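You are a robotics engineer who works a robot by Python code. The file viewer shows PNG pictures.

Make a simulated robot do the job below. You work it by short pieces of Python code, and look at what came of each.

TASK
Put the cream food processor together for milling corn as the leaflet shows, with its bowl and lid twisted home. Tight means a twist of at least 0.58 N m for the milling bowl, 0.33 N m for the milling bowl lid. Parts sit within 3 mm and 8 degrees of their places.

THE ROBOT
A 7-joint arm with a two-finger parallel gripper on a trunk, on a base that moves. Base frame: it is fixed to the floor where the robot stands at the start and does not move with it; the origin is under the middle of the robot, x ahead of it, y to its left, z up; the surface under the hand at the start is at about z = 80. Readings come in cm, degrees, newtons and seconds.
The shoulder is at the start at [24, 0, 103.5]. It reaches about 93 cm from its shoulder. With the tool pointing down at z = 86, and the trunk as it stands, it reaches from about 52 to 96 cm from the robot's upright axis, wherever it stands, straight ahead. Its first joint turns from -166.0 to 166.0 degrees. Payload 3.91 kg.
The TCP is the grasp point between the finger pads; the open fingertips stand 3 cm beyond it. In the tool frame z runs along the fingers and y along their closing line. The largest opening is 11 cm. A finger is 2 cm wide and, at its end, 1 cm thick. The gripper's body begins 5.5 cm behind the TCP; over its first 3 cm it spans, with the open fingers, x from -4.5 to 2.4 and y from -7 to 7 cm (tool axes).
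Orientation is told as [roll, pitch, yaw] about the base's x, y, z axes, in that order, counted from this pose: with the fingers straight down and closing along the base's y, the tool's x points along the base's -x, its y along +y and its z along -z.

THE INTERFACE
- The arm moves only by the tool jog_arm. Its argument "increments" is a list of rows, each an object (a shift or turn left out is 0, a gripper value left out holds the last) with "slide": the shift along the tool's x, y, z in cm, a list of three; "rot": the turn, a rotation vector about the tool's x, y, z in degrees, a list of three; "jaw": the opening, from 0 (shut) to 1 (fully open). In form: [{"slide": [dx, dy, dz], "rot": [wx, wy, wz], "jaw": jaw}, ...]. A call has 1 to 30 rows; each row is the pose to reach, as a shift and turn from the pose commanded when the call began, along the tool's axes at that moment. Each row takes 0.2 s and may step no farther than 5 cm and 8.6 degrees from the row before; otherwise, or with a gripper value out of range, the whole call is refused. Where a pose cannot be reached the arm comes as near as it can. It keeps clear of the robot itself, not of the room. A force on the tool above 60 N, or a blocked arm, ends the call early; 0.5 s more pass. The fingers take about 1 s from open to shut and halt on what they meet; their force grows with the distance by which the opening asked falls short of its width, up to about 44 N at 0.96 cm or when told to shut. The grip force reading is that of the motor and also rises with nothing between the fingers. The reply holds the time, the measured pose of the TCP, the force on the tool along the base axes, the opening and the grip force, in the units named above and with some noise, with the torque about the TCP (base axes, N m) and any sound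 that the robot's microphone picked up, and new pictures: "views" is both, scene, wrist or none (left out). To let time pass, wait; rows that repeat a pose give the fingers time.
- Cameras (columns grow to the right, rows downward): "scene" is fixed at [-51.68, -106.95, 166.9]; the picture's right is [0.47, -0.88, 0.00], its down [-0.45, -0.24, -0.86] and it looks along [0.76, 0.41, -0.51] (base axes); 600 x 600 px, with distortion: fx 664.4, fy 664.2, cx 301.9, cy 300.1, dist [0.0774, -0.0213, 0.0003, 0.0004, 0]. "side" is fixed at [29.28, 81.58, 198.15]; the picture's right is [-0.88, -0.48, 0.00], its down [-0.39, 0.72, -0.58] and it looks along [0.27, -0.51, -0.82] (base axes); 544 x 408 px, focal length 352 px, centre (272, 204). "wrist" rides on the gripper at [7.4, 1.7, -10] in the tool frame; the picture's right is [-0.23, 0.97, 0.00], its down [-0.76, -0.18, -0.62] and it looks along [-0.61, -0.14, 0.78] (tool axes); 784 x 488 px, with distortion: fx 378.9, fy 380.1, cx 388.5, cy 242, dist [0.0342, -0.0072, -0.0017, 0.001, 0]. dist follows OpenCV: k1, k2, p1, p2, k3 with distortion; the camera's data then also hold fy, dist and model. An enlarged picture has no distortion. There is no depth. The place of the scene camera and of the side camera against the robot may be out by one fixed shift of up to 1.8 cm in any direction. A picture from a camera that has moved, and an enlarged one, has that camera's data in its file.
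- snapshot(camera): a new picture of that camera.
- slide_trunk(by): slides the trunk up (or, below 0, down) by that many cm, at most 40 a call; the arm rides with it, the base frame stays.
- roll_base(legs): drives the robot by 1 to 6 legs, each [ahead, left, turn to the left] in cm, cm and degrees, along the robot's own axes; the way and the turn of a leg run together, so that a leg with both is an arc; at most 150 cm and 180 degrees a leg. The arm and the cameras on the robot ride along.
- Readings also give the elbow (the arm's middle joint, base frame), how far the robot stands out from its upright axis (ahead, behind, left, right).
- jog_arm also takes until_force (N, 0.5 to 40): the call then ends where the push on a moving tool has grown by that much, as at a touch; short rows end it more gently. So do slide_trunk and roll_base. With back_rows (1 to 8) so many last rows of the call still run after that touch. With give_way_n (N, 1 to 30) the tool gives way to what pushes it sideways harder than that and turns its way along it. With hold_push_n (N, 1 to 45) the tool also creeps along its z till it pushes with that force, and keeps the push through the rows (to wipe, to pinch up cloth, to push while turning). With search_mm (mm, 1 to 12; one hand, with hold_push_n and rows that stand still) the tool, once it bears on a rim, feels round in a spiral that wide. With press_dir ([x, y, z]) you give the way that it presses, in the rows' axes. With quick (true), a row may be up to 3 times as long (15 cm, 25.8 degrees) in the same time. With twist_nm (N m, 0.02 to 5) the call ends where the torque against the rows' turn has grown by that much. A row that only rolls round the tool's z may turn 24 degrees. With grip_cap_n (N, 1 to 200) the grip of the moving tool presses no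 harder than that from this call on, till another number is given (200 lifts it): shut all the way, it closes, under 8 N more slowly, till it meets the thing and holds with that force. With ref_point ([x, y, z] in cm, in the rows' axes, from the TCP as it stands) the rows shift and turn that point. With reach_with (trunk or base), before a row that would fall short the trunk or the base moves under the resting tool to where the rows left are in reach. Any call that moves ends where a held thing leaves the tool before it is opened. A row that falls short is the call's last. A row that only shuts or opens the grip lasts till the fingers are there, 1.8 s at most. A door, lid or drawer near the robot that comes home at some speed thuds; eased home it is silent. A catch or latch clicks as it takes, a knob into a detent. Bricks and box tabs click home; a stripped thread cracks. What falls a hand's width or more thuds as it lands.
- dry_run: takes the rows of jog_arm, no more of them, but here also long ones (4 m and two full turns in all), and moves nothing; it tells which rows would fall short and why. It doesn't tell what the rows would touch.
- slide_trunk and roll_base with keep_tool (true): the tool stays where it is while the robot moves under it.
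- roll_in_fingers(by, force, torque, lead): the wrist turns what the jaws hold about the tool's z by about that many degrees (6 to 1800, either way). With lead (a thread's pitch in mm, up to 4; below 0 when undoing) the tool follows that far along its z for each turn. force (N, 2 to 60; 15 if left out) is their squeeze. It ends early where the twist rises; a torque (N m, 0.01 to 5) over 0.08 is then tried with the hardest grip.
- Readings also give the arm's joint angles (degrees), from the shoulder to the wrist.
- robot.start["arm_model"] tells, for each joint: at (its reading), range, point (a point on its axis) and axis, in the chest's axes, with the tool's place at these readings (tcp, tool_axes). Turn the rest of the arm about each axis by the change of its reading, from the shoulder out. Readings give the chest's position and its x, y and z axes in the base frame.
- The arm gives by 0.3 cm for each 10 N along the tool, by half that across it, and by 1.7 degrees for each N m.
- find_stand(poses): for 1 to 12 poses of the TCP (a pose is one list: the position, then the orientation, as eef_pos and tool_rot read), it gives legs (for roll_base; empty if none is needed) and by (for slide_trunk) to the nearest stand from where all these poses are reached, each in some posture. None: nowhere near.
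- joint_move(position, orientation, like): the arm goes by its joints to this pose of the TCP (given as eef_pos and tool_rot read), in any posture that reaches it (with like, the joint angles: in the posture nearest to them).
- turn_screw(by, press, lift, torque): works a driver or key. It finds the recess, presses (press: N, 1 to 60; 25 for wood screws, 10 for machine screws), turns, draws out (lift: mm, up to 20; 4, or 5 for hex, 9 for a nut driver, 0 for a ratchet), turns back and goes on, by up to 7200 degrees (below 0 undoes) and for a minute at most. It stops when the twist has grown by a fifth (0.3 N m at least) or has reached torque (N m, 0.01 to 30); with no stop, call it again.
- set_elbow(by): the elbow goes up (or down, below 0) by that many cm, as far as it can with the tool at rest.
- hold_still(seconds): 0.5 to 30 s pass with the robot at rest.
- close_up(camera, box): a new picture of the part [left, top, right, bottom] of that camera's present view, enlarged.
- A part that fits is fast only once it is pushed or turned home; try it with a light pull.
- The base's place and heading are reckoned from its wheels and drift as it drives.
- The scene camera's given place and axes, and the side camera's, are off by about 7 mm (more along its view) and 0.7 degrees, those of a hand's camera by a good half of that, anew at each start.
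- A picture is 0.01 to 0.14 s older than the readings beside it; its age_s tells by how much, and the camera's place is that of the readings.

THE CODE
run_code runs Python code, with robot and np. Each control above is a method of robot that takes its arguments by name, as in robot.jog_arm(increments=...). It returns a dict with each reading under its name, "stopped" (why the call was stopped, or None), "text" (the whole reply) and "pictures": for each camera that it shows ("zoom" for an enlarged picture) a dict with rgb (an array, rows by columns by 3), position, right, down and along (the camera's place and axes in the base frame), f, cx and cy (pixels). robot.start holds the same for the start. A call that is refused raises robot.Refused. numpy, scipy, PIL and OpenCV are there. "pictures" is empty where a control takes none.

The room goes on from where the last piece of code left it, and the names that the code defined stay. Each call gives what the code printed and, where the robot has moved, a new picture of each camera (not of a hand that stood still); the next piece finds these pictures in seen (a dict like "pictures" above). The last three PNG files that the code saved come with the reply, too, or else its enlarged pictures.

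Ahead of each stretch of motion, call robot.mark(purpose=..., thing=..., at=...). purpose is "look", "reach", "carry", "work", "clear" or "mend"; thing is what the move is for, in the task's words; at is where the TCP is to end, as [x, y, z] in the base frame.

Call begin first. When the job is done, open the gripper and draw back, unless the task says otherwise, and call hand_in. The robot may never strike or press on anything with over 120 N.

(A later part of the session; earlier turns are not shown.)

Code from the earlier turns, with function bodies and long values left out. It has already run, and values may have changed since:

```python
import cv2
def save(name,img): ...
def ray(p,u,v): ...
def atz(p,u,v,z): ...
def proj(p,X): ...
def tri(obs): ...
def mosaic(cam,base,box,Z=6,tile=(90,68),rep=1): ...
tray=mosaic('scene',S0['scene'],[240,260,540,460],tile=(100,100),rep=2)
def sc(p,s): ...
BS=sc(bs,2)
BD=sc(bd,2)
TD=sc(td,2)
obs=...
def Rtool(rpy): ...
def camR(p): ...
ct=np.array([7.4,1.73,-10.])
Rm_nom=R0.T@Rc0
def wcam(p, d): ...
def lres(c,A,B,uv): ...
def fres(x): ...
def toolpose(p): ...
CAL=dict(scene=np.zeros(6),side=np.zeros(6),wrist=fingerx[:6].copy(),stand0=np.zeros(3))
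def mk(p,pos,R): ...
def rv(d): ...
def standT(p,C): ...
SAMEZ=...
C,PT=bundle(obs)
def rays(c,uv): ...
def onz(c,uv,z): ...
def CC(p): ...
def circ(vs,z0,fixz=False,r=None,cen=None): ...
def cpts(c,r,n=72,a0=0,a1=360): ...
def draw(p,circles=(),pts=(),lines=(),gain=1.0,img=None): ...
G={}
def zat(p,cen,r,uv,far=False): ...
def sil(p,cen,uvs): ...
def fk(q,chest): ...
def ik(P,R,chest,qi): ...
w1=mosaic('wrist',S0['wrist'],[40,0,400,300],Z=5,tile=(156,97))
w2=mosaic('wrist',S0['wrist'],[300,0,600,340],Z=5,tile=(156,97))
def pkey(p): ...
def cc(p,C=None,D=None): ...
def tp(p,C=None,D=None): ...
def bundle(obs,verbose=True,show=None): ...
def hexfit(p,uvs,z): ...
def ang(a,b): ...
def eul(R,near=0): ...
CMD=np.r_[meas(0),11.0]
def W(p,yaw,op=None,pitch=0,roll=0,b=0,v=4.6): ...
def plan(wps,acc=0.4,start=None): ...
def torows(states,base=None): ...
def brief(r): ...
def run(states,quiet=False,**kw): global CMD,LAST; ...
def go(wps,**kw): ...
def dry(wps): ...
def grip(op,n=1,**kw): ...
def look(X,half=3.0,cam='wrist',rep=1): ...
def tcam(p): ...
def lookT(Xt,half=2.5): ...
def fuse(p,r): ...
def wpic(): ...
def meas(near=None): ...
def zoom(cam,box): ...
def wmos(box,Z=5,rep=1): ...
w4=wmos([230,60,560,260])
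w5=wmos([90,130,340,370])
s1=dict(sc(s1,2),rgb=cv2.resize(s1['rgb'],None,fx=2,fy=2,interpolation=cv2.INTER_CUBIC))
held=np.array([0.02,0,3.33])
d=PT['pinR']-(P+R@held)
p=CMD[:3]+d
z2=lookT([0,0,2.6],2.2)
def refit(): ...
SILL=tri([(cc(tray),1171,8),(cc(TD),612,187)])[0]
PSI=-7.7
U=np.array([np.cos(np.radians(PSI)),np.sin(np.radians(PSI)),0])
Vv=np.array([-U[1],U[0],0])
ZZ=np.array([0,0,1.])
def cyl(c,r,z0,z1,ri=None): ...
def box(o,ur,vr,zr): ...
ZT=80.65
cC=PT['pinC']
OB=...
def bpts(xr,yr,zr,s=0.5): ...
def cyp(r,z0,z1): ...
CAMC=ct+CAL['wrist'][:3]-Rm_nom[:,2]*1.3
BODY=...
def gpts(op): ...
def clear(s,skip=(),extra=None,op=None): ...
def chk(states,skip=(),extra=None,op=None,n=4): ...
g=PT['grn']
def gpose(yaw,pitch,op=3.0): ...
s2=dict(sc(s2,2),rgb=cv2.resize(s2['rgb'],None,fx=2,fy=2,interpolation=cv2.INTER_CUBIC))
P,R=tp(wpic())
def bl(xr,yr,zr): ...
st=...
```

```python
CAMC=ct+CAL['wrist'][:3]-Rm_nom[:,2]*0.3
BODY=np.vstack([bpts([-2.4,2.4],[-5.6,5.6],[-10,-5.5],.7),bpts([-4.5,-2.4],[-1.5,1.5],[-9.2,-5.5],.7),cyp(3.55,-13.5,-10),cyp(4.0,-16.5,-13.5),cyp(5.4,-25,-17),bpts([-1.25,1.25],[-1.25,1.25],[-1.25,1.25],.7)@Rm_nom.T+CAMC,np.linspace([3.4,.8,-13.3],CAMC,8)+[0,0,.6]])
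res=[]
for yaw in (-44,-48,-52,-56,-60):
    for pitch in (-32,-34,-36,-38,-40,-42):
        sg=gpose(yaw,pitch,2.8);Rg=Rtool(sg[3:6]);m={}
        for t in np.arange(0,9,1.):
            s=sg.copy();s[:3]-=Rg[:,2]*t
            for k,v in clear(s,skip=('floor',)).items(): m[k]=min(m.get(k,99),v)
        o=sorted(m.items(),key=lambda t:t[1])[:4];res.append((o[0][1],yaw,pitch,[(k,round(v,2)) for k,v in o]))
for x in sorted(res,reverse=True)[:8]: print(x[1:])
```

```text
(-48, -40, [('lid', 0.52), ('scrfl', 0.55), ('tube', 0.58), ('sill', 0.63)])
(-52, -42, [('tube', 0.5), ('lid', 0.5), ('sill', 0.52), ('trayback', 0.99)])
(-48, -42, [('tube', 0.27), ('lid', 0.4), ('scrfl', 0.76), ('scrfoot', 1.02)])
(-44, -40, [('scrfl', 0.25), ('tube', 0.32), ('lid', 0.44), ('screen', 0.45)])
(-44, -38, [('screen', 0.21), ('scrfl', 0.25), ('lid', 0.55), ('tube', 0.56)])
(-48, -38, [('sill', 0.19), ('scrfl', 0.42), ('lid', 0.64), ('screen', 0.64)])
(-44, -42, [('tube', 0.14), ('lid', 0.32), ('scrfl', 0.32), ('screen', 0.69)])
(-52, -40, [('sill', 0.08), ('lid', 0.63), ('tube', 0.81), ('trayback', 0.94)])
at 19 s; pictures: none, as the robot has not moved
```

```python
robot.mark(purpose='clear',thing='red STOP button cap',at=list(CMD[:3]+[0,0,4]))
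grip(2.7,quiet=True)
yaw,pitch=-48.5,-40
sg=gpose(yaw,pitch,2.8);Rg=Rtool(sg[3:6])
wp=[W(CMD[:3]+[0,0,10],35,2.8,b=7),W([69,-42,95],-40,2.8,pitch,b=8),W(sg[:3]-Rg[:,2]*11,yaw,2.8,pitch,b=3),W(sg[:3]-Rg[:,2]*7,yaw,2.8,pitch,v=2)]
st=dry(wp);chk(st[2:],op=3)
robot.mark(purpose='reach',thing='green START button cap',at=list(sg[:3]))
r=run(st)
w6=wmos([170,0,640,320],Z=3);save('a.png',draw(w6,pts=[PT['grn'],PT['nut']],circles=[G['scrTop'][0],[*G['tube'][0][:2],83.3,6.9],[*G['scrTop'][0][:2],80.85,6.1]],gain=1.5))
def big(z,s=2): return dict(sc(z,s),rgb=cv2.resize(z['rgb'],None,fx=s,fy=s,interpolation=cv2.INTER_CUBIC))
P,R=tp(w6)
s3=big(look(CMD[:3],8,'side',rep=2));save('b.png',draw(s3,lines=[P+bl([-4.5,-2.4],[-1.5,1.5],[-9.2,-5.5])@R.T,P+bl([-2.4,2.4],[-5.6,5.6],[-10,-5.5])@R.T],gain=1.5))
s4=big(look(CMD[:3],12,'scene',rep=2));save('c.png',draw(s4,lines=[P+bl([-4.5,-2.4],[-1.5,1.5],[-9.2,-5.5])@R.T,P+bl([-2.4,2.4],[-5.6,5.6],[-10,-5.5])@R.T,P+bl([-1,1],[-2.4,-1.4],[0.3,3])@R.T],gain=1.5))
```

```text
19 every row is in reach
clearance [('sill', (0.64, 16)), ('tube', (2.54, 16)), ('lid', (2.91, 16)), ('scrfl', (3.02, 16))]
time: 23.9 | eef_pos: [79.92, -54.95, 89.17] | tool_rot: [-0.1, -40.1, -48.1] | ft_force: [0.8, -0.3, 0.6] | moment: [0.03, 0.04, -0.01] | opening: 2.78 | grip_force: 0.0 | joint angles: [-37.8, 78.0, 92.8, 99.8, 114.2, 50.7, 161.3] | elbow: [51.2, -14.68, 106.11] | joints allow a turn about the tool's z of: [100.0, -360.0]
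   rows 19 meas [ 79.92 -54.94  89.17   0.07 -40.12 -48.12] meas-cmd [ 0.06 -0.07 -0.04  0.07 -0.12  0.38]
at 24 s; pictures: scene, wrist, side, a.png, b.png, c.png
```

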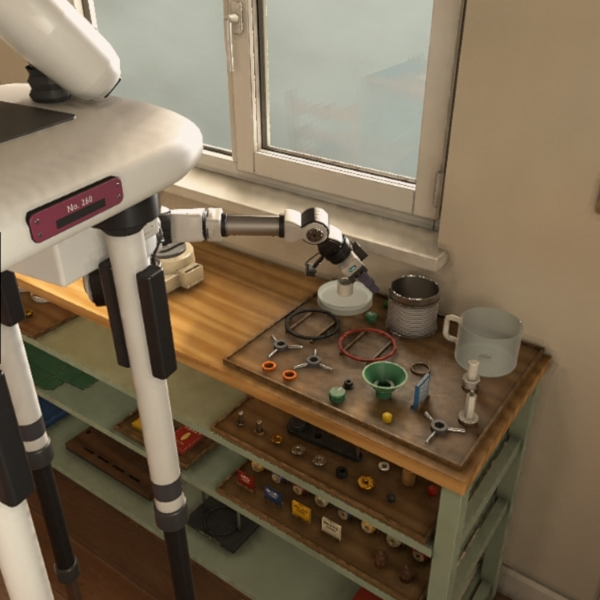

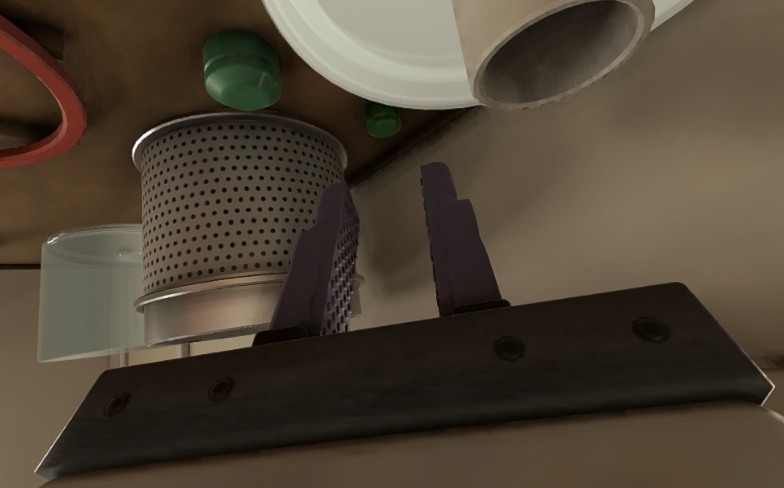

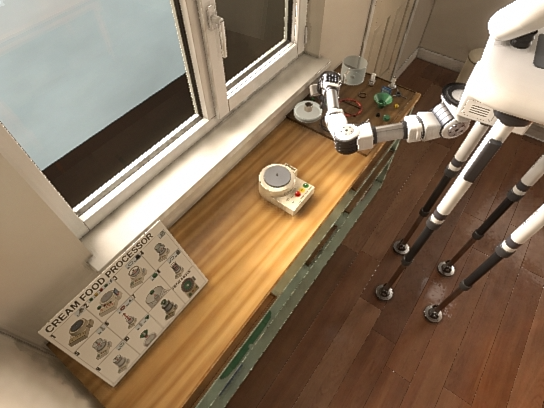

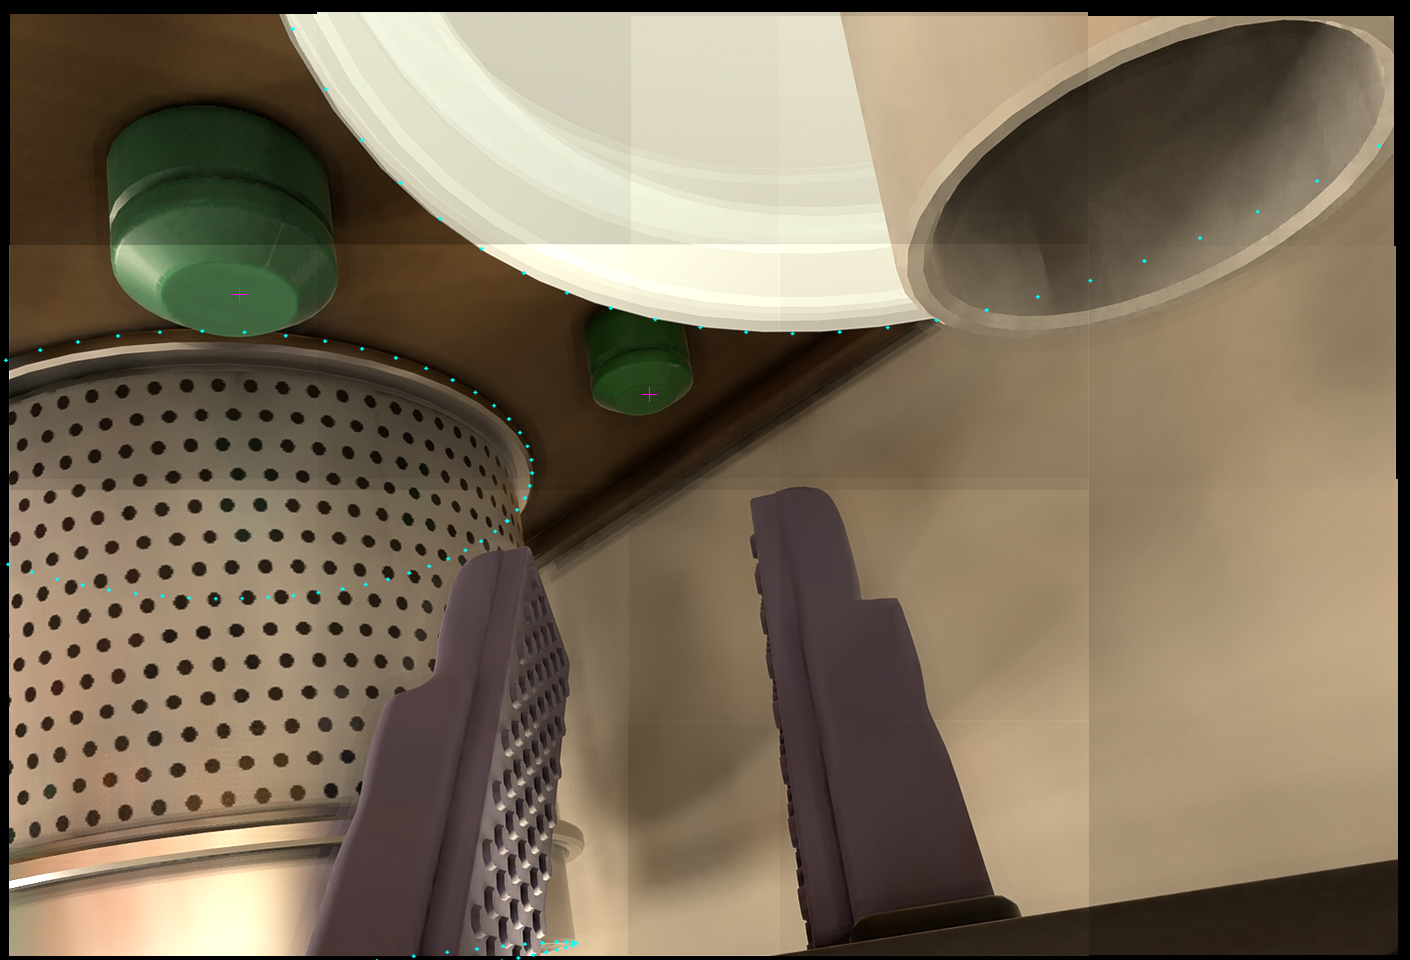

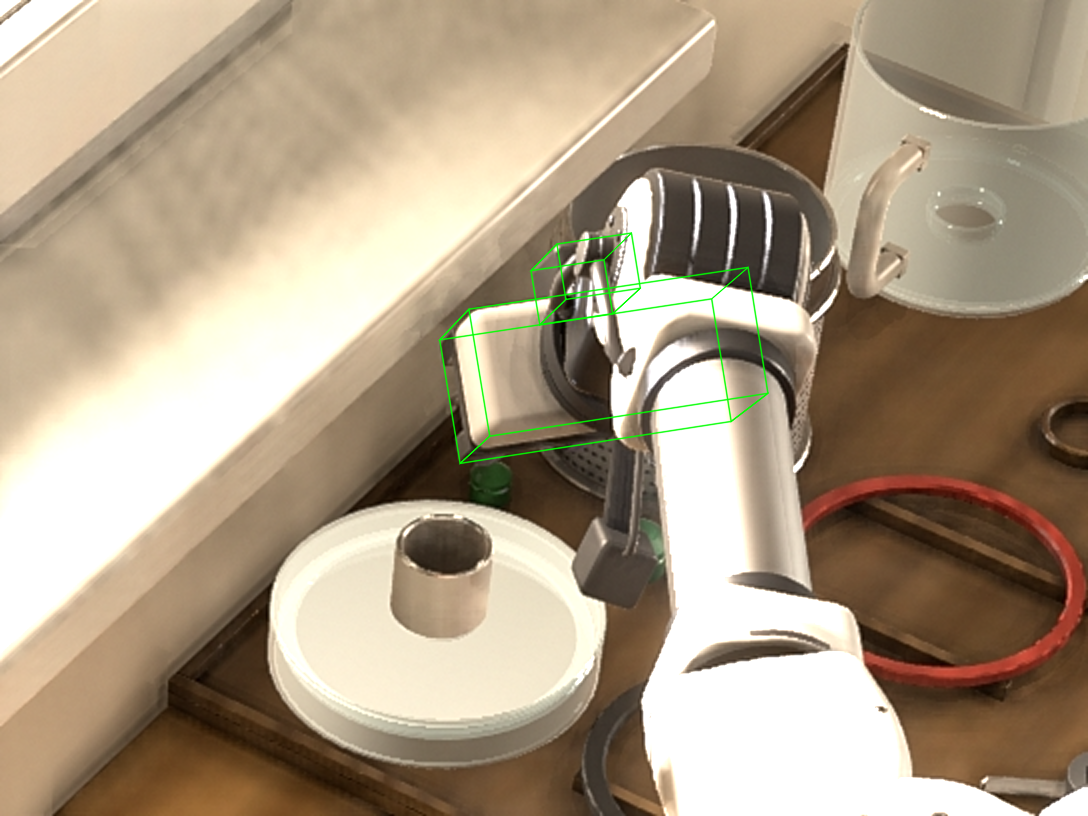

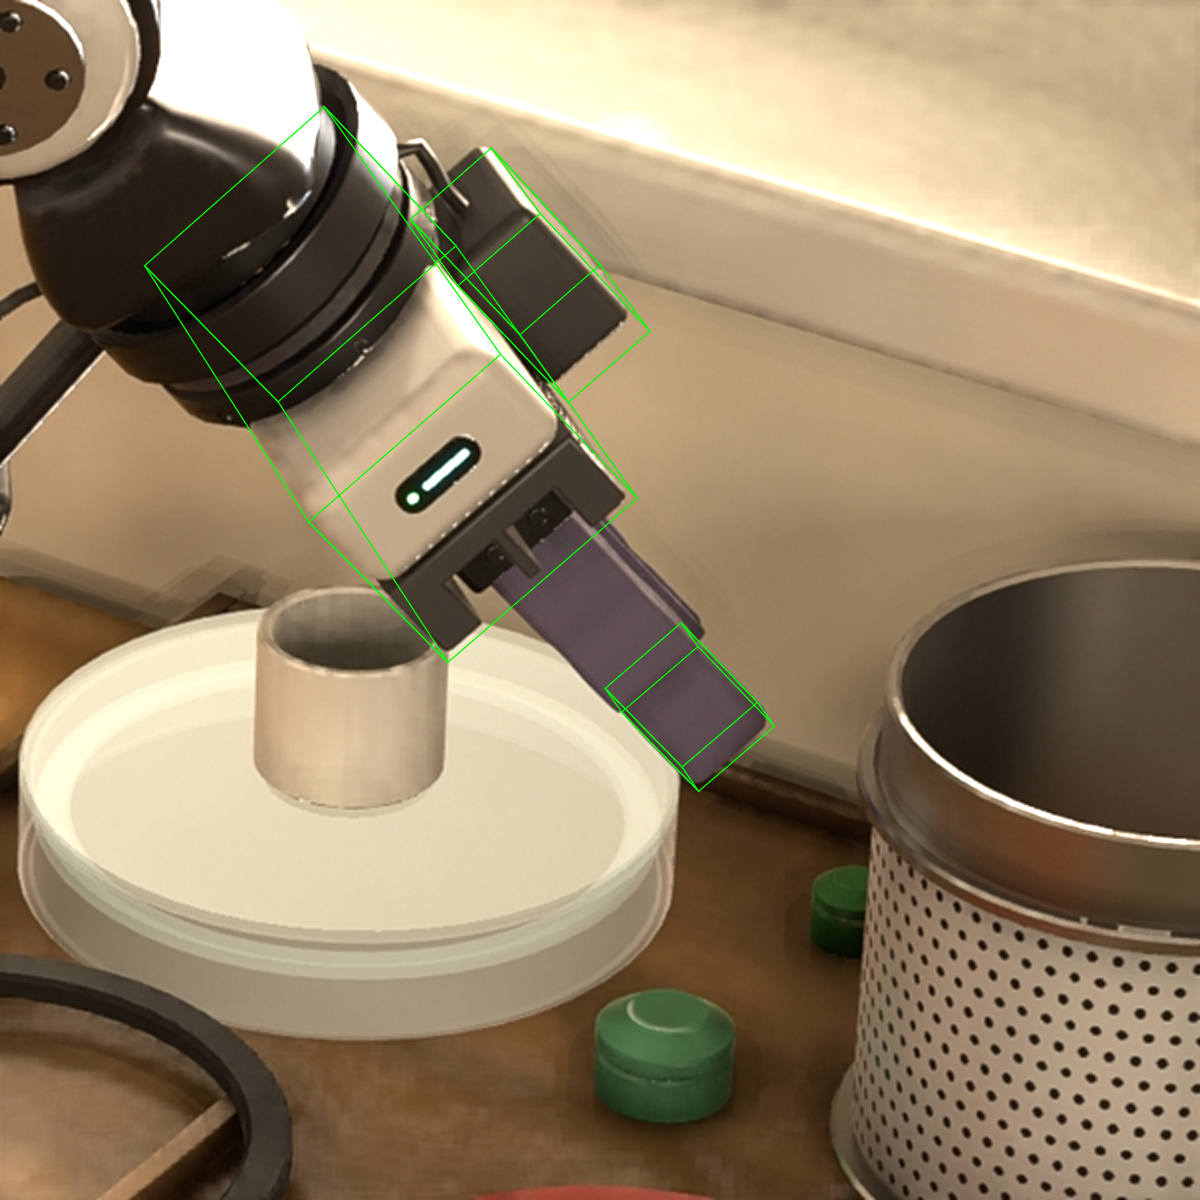

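```python
obs['grn']+= [(w6,642,400),(s3,490,471)];obs['nut'].append((w6,229,297))
obs['lidtube'].append((s3,443,544))
bundle(obs,show=['grn','nut','lidtube','pinG'])
g=PT['grn'];P,R=tp(w6);print(R.T@(g-P))
ZTg=g[2]-1.45
sg=gpose(yaw,pitch,2.8);sg[2]+=ZTg-ZT+0.05;print(sg)
off=CMD[:3]-P;print('off',off)
Rg=Rtool(sg[3:6])
st=plan([W(sg[:3]+off-Rg[:,2]*4,yaw,2.8,pitch,b=1,v=0.5),W(sg[:3]+off,yaw,2.8,pitch,v=0.5)]);chk(st-np.r_[off,0,0,0,0],n=7)
r=run(st,until_force=5)
z2=lookT([0.3,0,2.6],2.2)
save('a.png',cv2.resize(draw(z2,circles=[[*g,0.47],[*g[:2],g[2]-1.45,0.9]],gain=1.8),None,fx=1.5,fy=1.5))
s4=big(look(g+[0,0,2],6,'scene',rep=2));save('c.png',draw(s4,gain=1.5))
```

```text
{'scene': array([ 0.01,  0.4 , -0.23,  0.  ,  0.07, -0.29]), 'side': array([ 0.85, -0.33, -0.67, -0.21, -0.35,  0.11]), 'wrist': array([ 0.36,  0.09, -0.1 , -0.15,  0.26,  0.13]), 'stand0': array([ 0.02,  0.12, -0.17])} cost 41.4 183
sd wrist [0.04 0.02 0.06 0.06 0.12 0.09] fing [ 5.57  1.    3.    2.35  2.52  4.6  -6.36]
  pose [ 38.33 -66.04  97.7 ] [ 0.    0.05 -0.03 -0.    0.    0.01]
  pose [ 40.45 -55.07 120.02] [-0.01 -0.03  0.02  0.03 -0.   -0.1 ]
  pose [ 42.94 -21.54 120.1 ] [ 0.    0.    0.06 -0.04 -0.02 -0.  ]
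  pose [ 54.97  -1.31 101.65] [-0.03 -0.03 -0.03 -0.01  0.   -0.  ]
  pose [ 73.09 -44.77  92.04] [ 0.03  0.02 -0.01  0.01  0.    0.01]
pinG [61.45 -4.19 85.07] [0.07 0.06 0.09] [(0, 1), (0, -1), (1, 1), (0, 0)]
nut [ 76.4  -57.99  82.5 ] [0.06 0.07 0.08] [(1, 0), (0, 1), (1, 0), (0, 0)]
lidtube [ 81.26 -48.7   86.54] [0.09 0.07 0.09] [(0, 0), (-1, 1), (0, 2), (1, 1)]
grn [ 83.62 -59.28  82.13] [0.09 0.09 0.09] [(0, 1), (0, 2), (0, -1), (1, -1)]
[ 0.18 -0.18  9.05]
[ 82.72 -58.26  83.92   0.   -40.   -48.5    2.8 ]
off [-0.09  0.05  0.04]
clearance [('floor', (0.33, 13)), ('sill', (0.55, 1)), ('lid', (0.56, 11)), ('tube', (0.59, 12)), ('scrfl', (0.64, 13)), ('screen', (0.95, 13)), ('scrfoot', (0.98, 13))]
time: 27.1 | eef_pos: [82.85, -58.14, 84.16] | tool_rot: [0.1, -40.1, -48.7] | ft_force: [0.1, 0.2, 0.4] | moment: [-0.01, 0.01, 0.0] | opening: 2.78 | grip_force: 0.1 | joint angles: [-30.5, 73.4, 94.3, 88.6, 116.2, 46.3, 164.9] | elbow: [52.93, -19.21, 103.29] | joints allow a turn about the tool's z of: [80.0, -360.0]
   rows 14 meas [ 82.86 -58.14  84.14   0.01 -40.08 -48.59] meas-cmd [ 0.22  0.07  0.18  0.01 -0.08 -0.09]
at 27 s; pictures: scene, wrist, side, a.png, c.png
```

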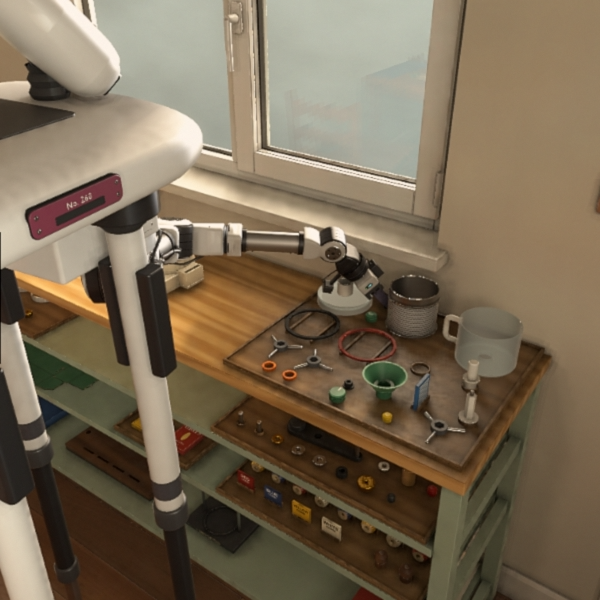

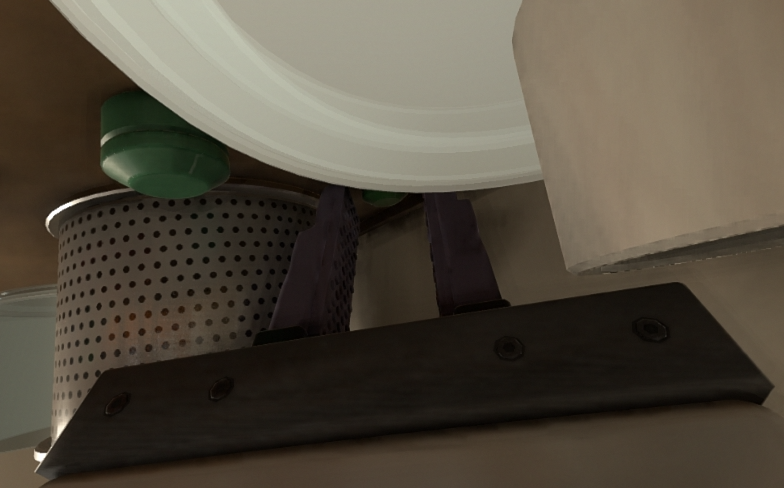

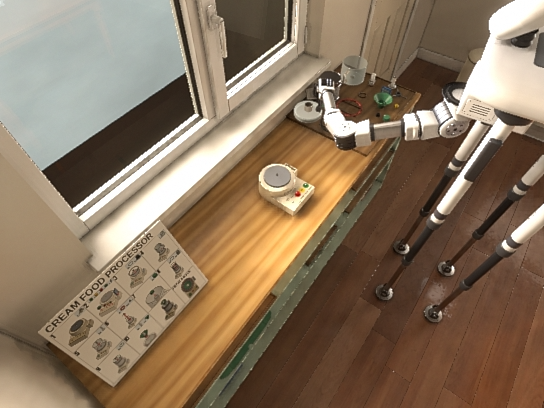

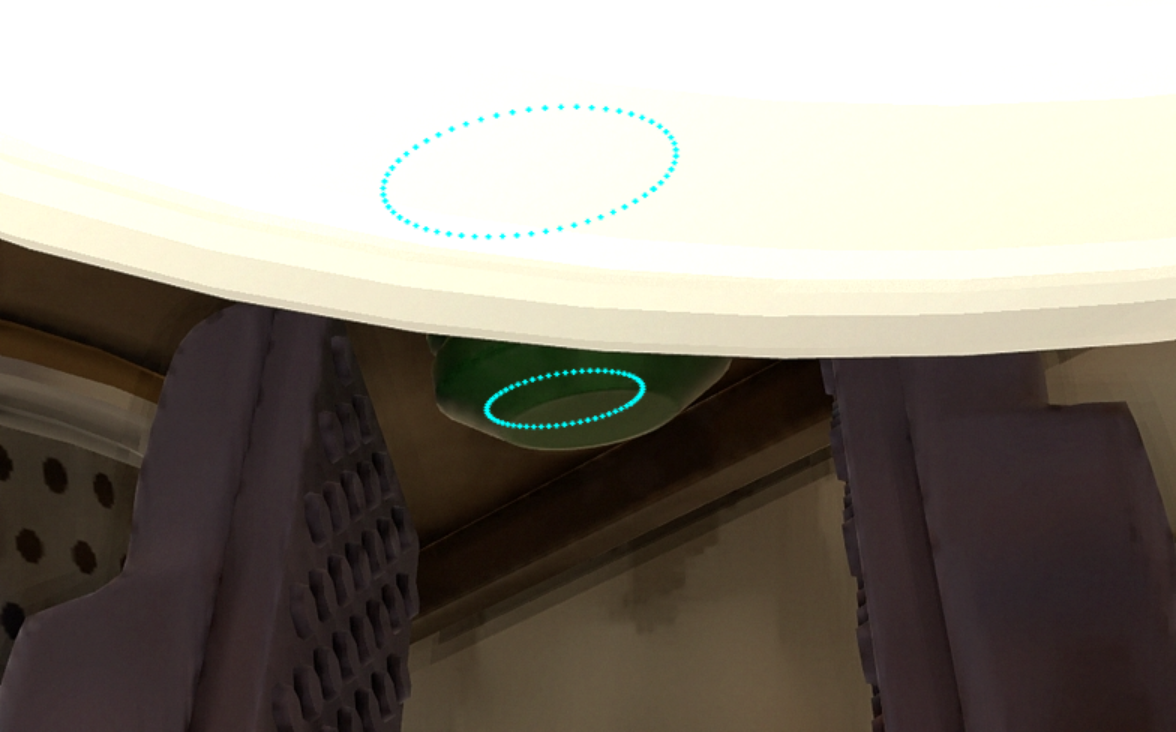

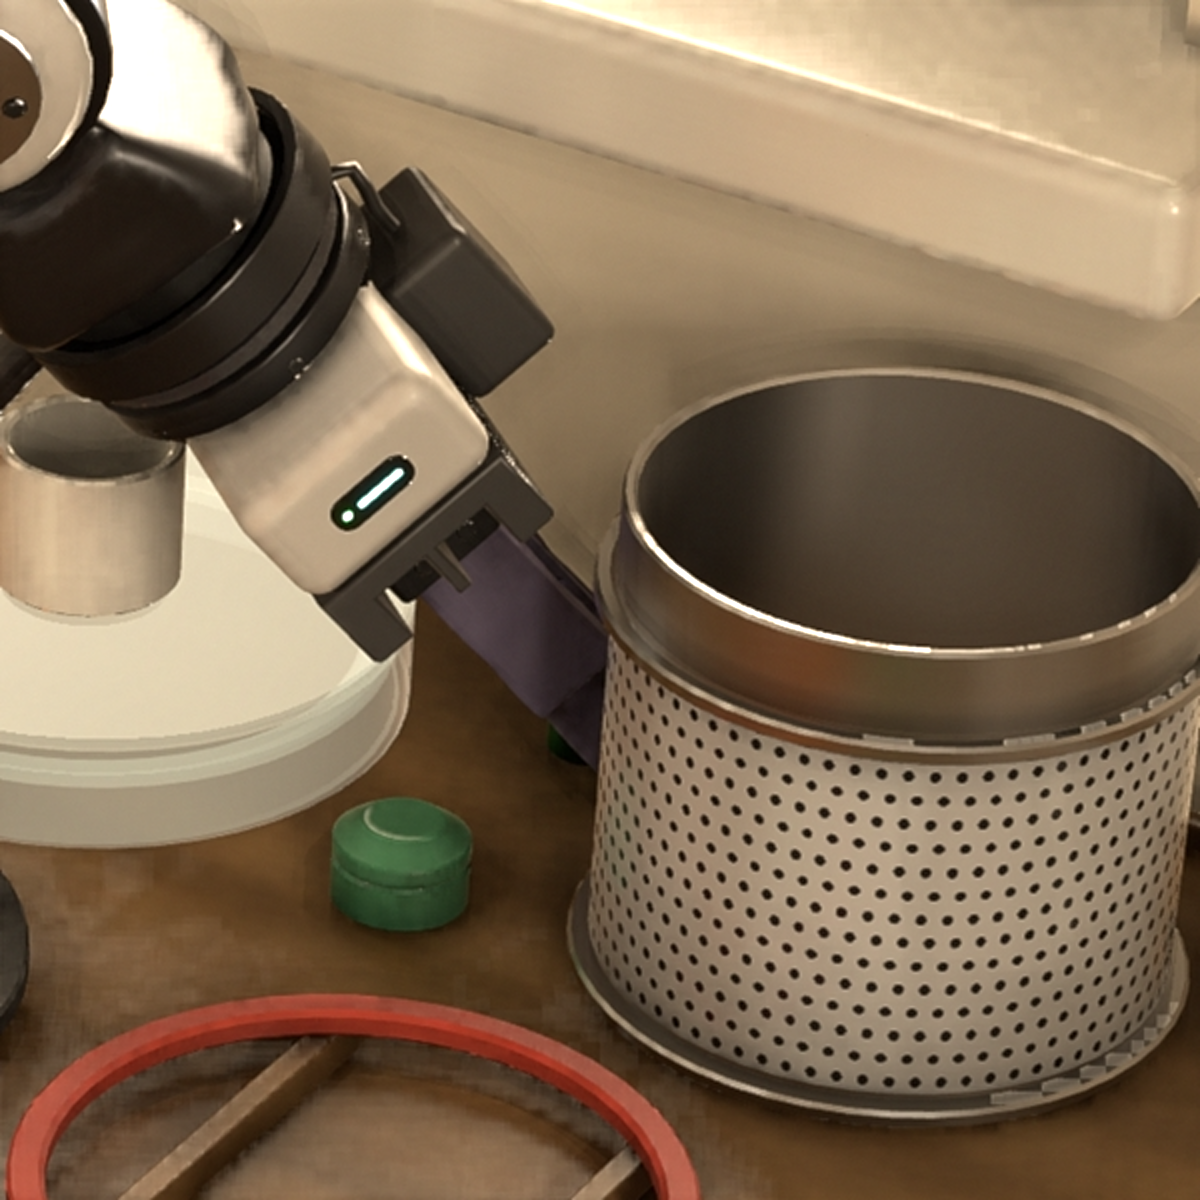

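```python
r=grip(0)
heldG=Rg.T@(np.array([g[0],g[1],g[2]-1.45])-sg[:3]);axG=Rg.T@ZZ;print(heldG,axG)
pg=PT['pinG'];y2=20;R2=Rtool([0,pitch,y2]);ph=pg+[0,0,1.5]-R2@heldG
wp=[W(CMD[:3]-Rg[:,2]*6,yaw,0,pitch,b=1,v=1.5),W(CMD[:3]-Rg[:,2]*11,yaw,0,pitch,b=3,v=2.5),W([69,-42,95],-40,0,pitch,b=8),W(ph+[0,0,5],y2,0,pitch,b=3),W(ph,y2,0,pitch,v=2)]
st=dry(wp);chk(st,op=1.7,n=6,skip=('floor',))
if 15<r['grip_force'] and 1.5<r['opening']<1.9:
    robot.mark(purpose='carry',thing='green START button cap',at=list(ph-[0,0,2.2]))
    r=run(st)
    def circT(c,ax,r,n=48):
        ax=np.array(ax,float);e1=np.cross(ax,[0,1,0.]);e1/=np.linalg.norm(e1);e2=np.cross(ax,e1);a=np.linspace(0,2*np.pi,n)
        return np.array(c)+r*(np.cos(a)[:,None]*e1+np.sin(a)[:,None]*e2)
    z2=big(lookT([1,0,3.5],2.6),1.7);P,R=tp(z2)
    Ls=[P+circT(heldG,axG,.9)@R.T,P+circT(heldG+axG*1.45,axG,.47)@R.T]
    save('a.png',draw(z2,lines=Ls,pts=[PT['pinG'],PT['pinY']],gain=1.2))
    s3=big(look(pg+[0,0,1],3,'side',rep=4),3);save('b.png',draw(s3,lines=Ls,pts=[PT['pinG'],PT['pinY']])[300:950,400:1250])
```

```text
time: 27.9 | eef_pos: [82.84, -58.14, 84.17] | tool_rot: [0.0, -40.2, -48.6] | ft_force: [0.3, -0.3, 0.3] | mean force: [0.07, 0.08, 0.03] | moment: [0.01, 0.04, 0.02] | opening: 1.67 | grip_force: 43.7 | joint angles: [-30.5, 73.4, 94.3, 88.6, 116.2, 46.3, 164.9] | elbow: [52.93, -19.21, 103.29] | joints allow a turn about the tool's z of: [80.0, -360.0]
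   rows 1 meas [ 82.85 -58.14  84.15  -0.02 -40.12 -48.56] meas-cmd [ 0.21  0.07  0.19 -0.02 -0.12 -0.06]
[ 1.05 -0.    3.35] [-0.64 -0.   -0.77]
21 every row is in reach
clearance [('sill', (0.68, 3)), ('lid', (0.78, 0)), ('tube', (1.12, 0)), ('screen', (1.75, 0)), ('scrfl', (1.92, 0)), ('scrfoot', (2.2, 0))]
time: 32.5 | eef_pos: [60.06, -4.68, 89.66] | tool_rot: [-0.6, -40.2, 20.2] | ft_force: [0.0, -0.2, -0.2] | moment: [-0.02, 0.0, 0.0] | opening: 1.67 | grip_force: 44.3 | joint angles: [-110.4, 75.5, 98.5, 129.9, 134.0, 62.8, 133.6] | elbow: [12.56, 0.28, 104.42] | joints allow a turn about the tool's z of: [70.0, -360.0]
   rows 21 meas [ 60.08  -4.67  89.66  -0.55 -40.09  20.2 ] meas-cmd [-0.1  -0.02 -0.16 -0.55 -0.09  0.2 ]
at 33 s; pictures: scene, wrist, side, a.png, b.png
```

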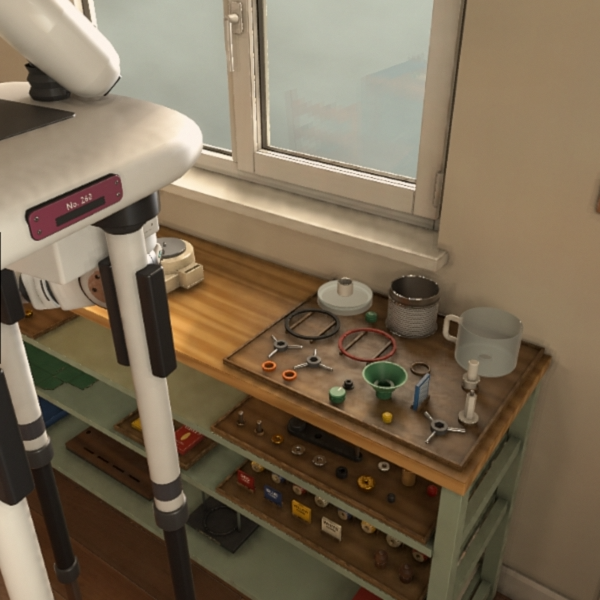

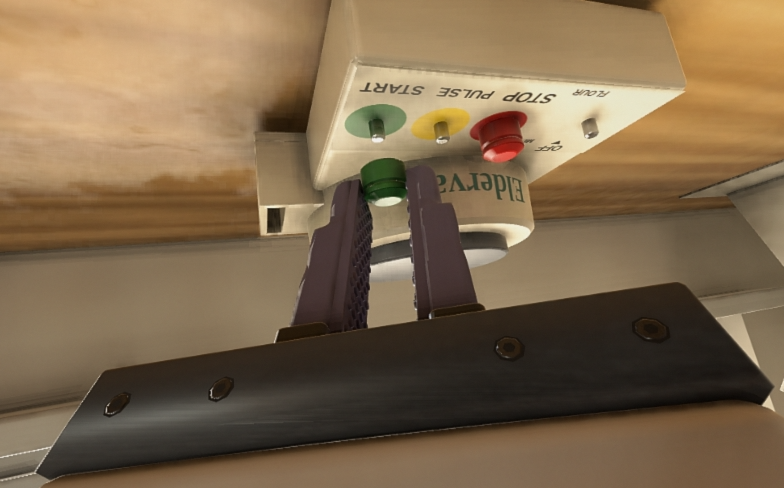

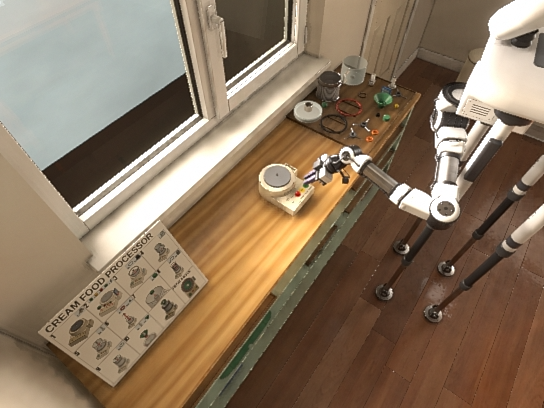

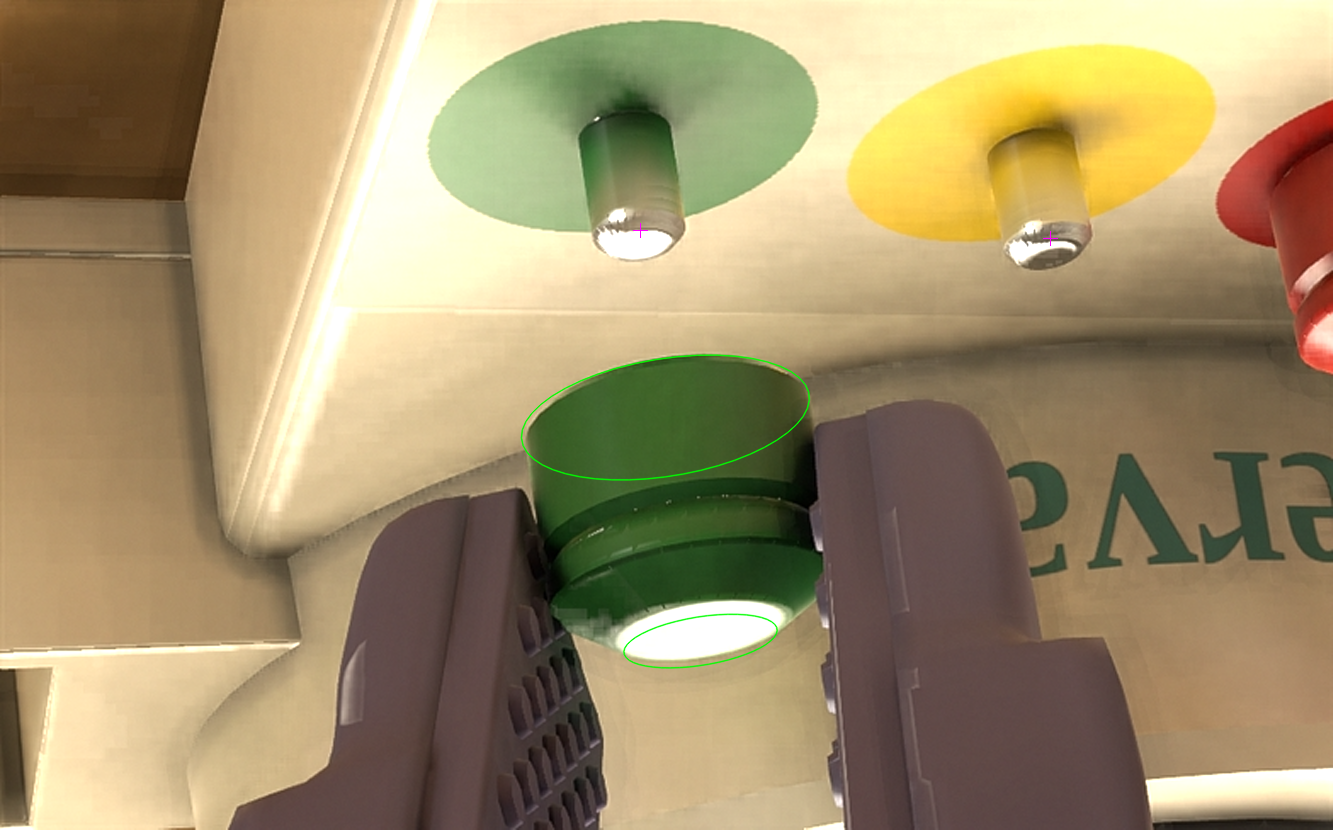

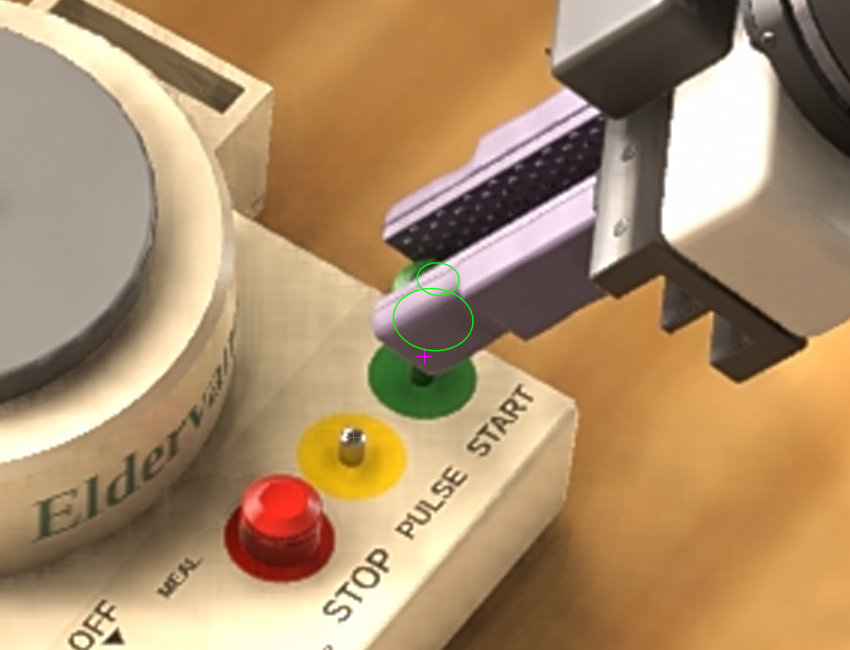

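```python
w7=wmos([240,50,630,250],Z=5);save('a.png',draw(w7,pts=list(PT.values())))
```

```text
at 33 s; pictures: a.png
```

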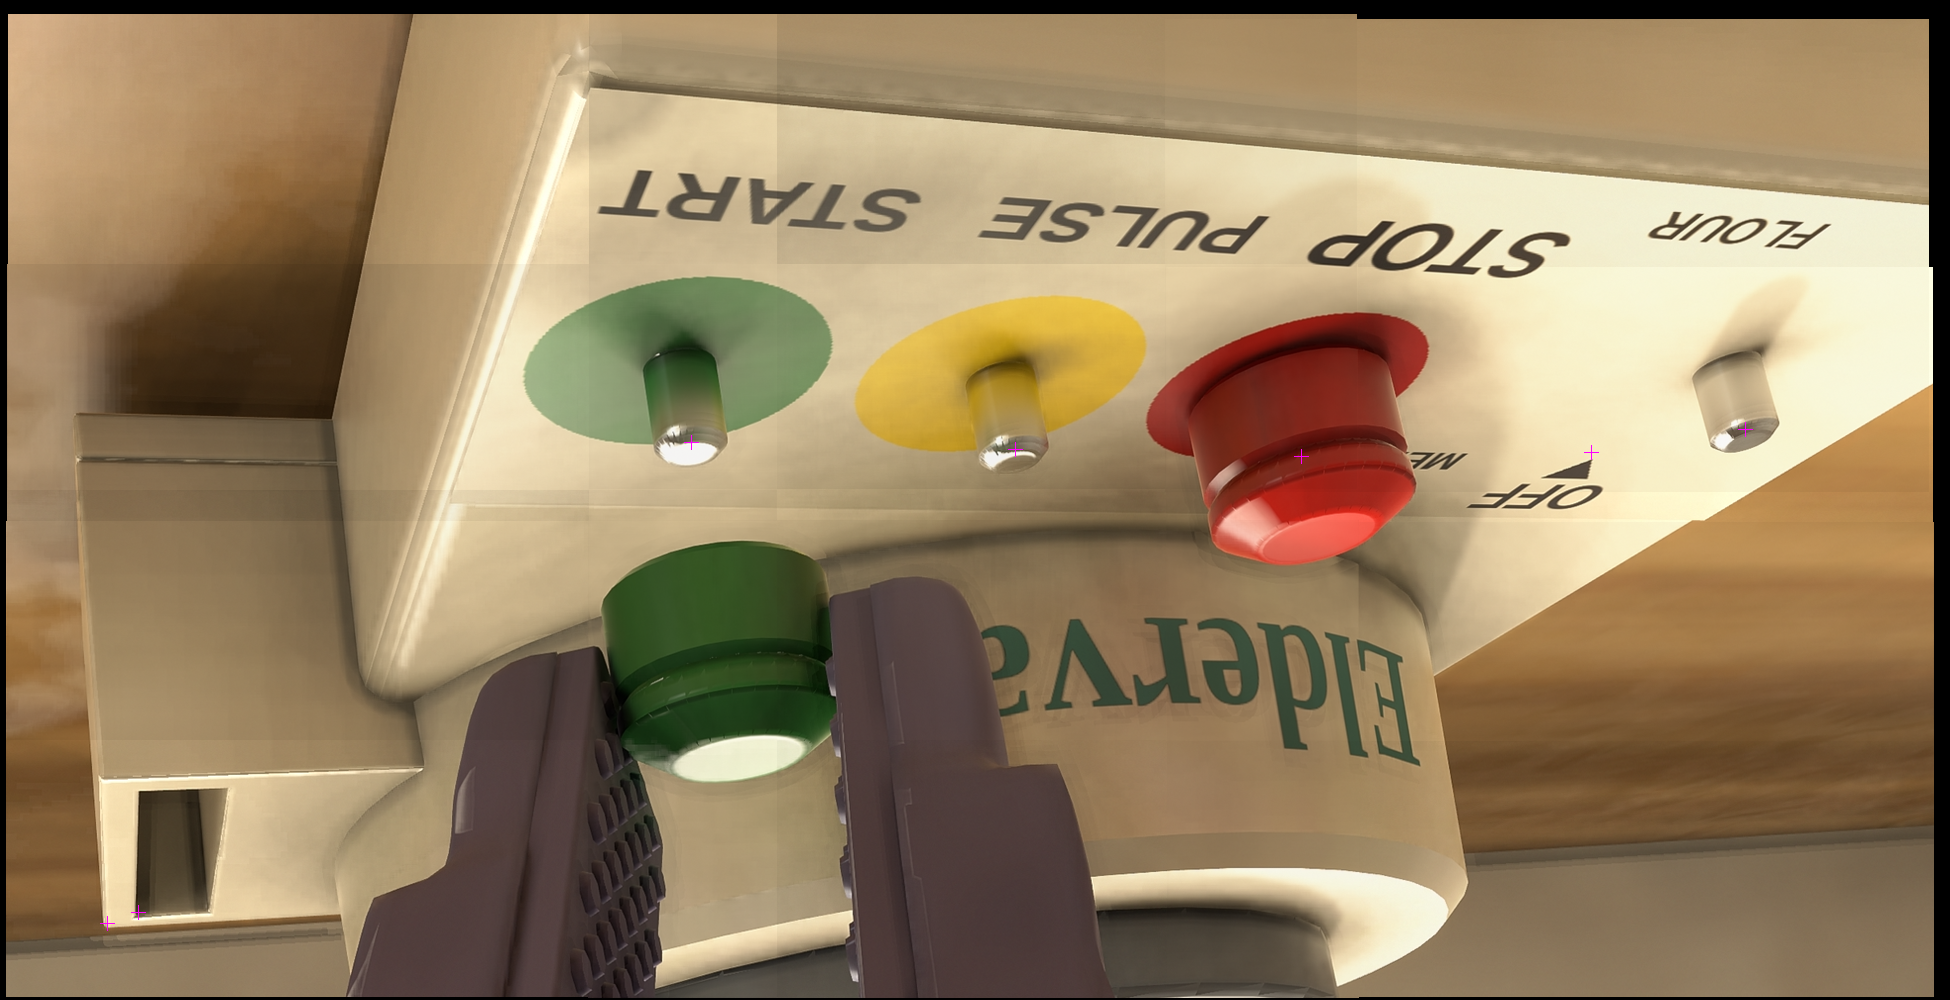

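```python
for n,u,v in [('pinG',690,453),('pinY',1014,461),('pinK',1746,439),('off',1592,459),('slotFar',135,917),('boxFar',105,927)]: obs[n].append((w7,u,v))
obs['off']=[o for o in obs['off'] if o[0] is not BS]
obs['slotN1']=[(BS,1036,636),(w5,247,333),(w7,137,790)]
obs['slotN2']=[(BS,1008,625),(w5,353,377),(w7,228,789),(BD,609,234)]
obs['slotF2']=[(BS,1176,535),(w5,277,703),(w7,211,913)]
obs['boxN']=[(BS,1036,650),(w5,216,287),(w7,101,778)]
obs['slotN2']=obs['slotN2'][:3]
SAMEZ[-1]=['slotFar','boxFar','slotN1','slotN2','slotF2','boxN']
SP=[0.07,0.1]
bundle(obs,show=['pinG','pinY','pinK','pinC','off','slotFar','boxFar','slotN1','slotN2','slotF2','boxN'])
P,R=tp(w7);d=PT['pinG']-(P+R@heldG);print('pose',P,eul(R),'cmd',CMD,'d',d,'cap axis',R@axG)
Ls=[P+circT(heldG,axG,.9)@R.T,P+circT(heldG+axG*1.1,axG,.9)@R.T,P+circT(heldG+axG*1.42,axG,.5)@R.T,P+bl([-1,1],[.85,1.85],[0.3,3])@R.T]
im=draw(s3,lines=Ls,pts=[PT['pinG'],PT['pinY']])[450:800,650:1000];save('b.png',np.hstack([cv2.resize(x,None,fx=2,fy=2,interpolation=cv2.INTER_CUBIC) for x in (im,draw(s3)[450:800,650:1000])]))
```

```text
{'scene': array([ 0.11,  0.41, -0.22,  0.02,  0.09, -0.29]), 'side': array([ 0.87, -0.44, -0.5 , -0.16, -0.31,  0.13]), 'wrist': array([ 0.36,  0.08, -0.11, -0.17,  0.27,  0.09]), 'stand0': array([ 0.02,  0.08, -0.19])} cost 42.8 209
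sd wrist [0.04 0.02 0.06 0.06 0.12 0.09] fing [ 5.58  1.    3.    2.36  2.52  4.6  -6.37]
  pose [ 38.33 -66.04  97.7 ] [ 0.01  0.06 -0.02 -0.    0.    0.01]
  pose [ 40.45 -55.07 120.02] [-0.01 -0.04  0.03  0.04 -0.   -0.12]
  pose [ 42.94 -21.54 120.1 ] [ 0.    0.    0.08 -0.02 -0.01 -0.  ]
  pose [48.18 -7.08 92.52] [-0.01  0.01 -0.04 -0.01  0.    0.  ]
  pose [ 54.97  -1.31 101.65] [-0.03 -0.05 -0.01 -0.01 -0.01 -0.01]
  pose [ 73.09 -44.77  92.04] [ 0.04  0.02 -0.01  0.01  0.01  0.01]
pinK [62.18  6.08 85.13] [0.08 0.07 0.08] [(0, 1), (1, 1), (1, 1), (0, 0), (-1, 0)]
pinY [61.84 -1.33 85.13] [0.07 0.06 0.08] [(0, 0), (1, -1), (0, 0), (0, 1), (0, -1)]
pinG [61.43 -4.2  85.13] [0.07 0.05 0.07] [(0, 1), (0, -1), (1, 1), (0, 0), (0, 0)]
pinC [72.54  0.06 89.94] [0.09 0.07 0.08] [(0, 0), (0, 0)]
off [64.    5.88 84.36] [0.08 0.07 0.08] [(0, 0), (-1, 0), (0, 0)]
slotFar [ 73.71 -10.15  85.15] [0.08 0.06 0.07] [(0, 0), (-3, -1), (0, -3), (-1, 0), (1, 0)]
boxFar [ 74.08 -10.61  85.15] [0.08 0.06 0.07] [(0, 0), (-1, 0), (-2, -1), (1, 0), (0, 0)]
slotN1 [68.52 -9.45 85.15] [0.08 0.06 0.07] [(1, 2), (2, 0), (-1, 1)]
slotN2 [68.72 -8.48 85.14] [0.08 0.06 0.07] [(-2, -1), (-1, 1), (0, -1)]
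slotF2 [73.88 -9.19 85.14] [0.09 0.06 0.08] [(-3, -1), (-1, 1), (-1, -1)]
boxN [68.07 -9.75 85.14] [0.08 0.05 0.07] [(0, 0), (0, -1), (0, 1)]
pose [60.07 -4.66 89.61] [ -0.57 -40.08  20.21] cmd [ 60.18  -4.65  89.81   0.   -40.    20.     0.  ] d [ 0.08  0.02 -1.25] cap axis [-0.    0.01  1.  ]
at 33 s; pictures: b.png
```

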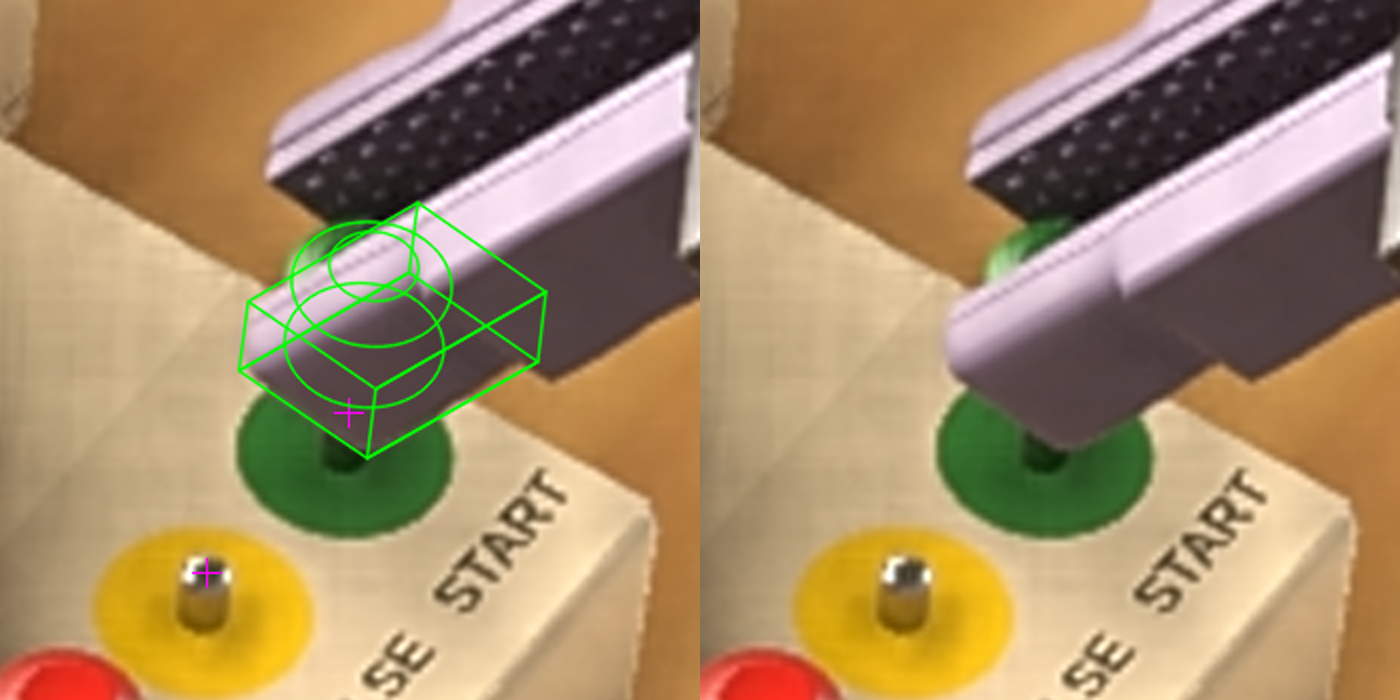

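```python
p=CMD[:3]+[0.04,0.01,-1.25]
st=plan([W(p+[0,0,0.3],y2,0,pitch,v=0.6),W(p+[0,0,-0.72-0.8],y2,0,pitch,v=0.25)])
robot.mark(purpose='work',thing='green START button cap',at=list(p+[0,0,-0.72]))
r=run(st,until_force=18)
z2=big(lookT([1,0,3.0],2.6),1.7);P,R=tp(z2)
save('a.png',draw(z2,lines=[P+circT(heldG,axG,.9)@R.T],gain=1.2))
```

```text
time: 34.8 | eef_pos: [60.08, -4.61, 87.7] | tool_rot: [-0.5, -41.0, 20.4] | ft_force: [-3.0, -1.3, 18.0] | moment: [0.06, -0.07, 0.02] | opening: 1.67 | grip_force: 44.0 | joint angles: [-110.9, 73.0, 101.5, 129.0, 138.5, 61.4, 133.4] | elbow: [12.81, -0.37, 103.16] | joints allow a turn about the tool's z of: [80.0, -360.0] | heard: snap
   rows 9 meas [ 60.09  -4.61  87.69  -0.49 -40.91  20.45] meas-cmd [-0.13  0.03  0.65 -0.49 -0.91  0.45]
at 35 s; pictures: scene, wrist, side, a.png
```

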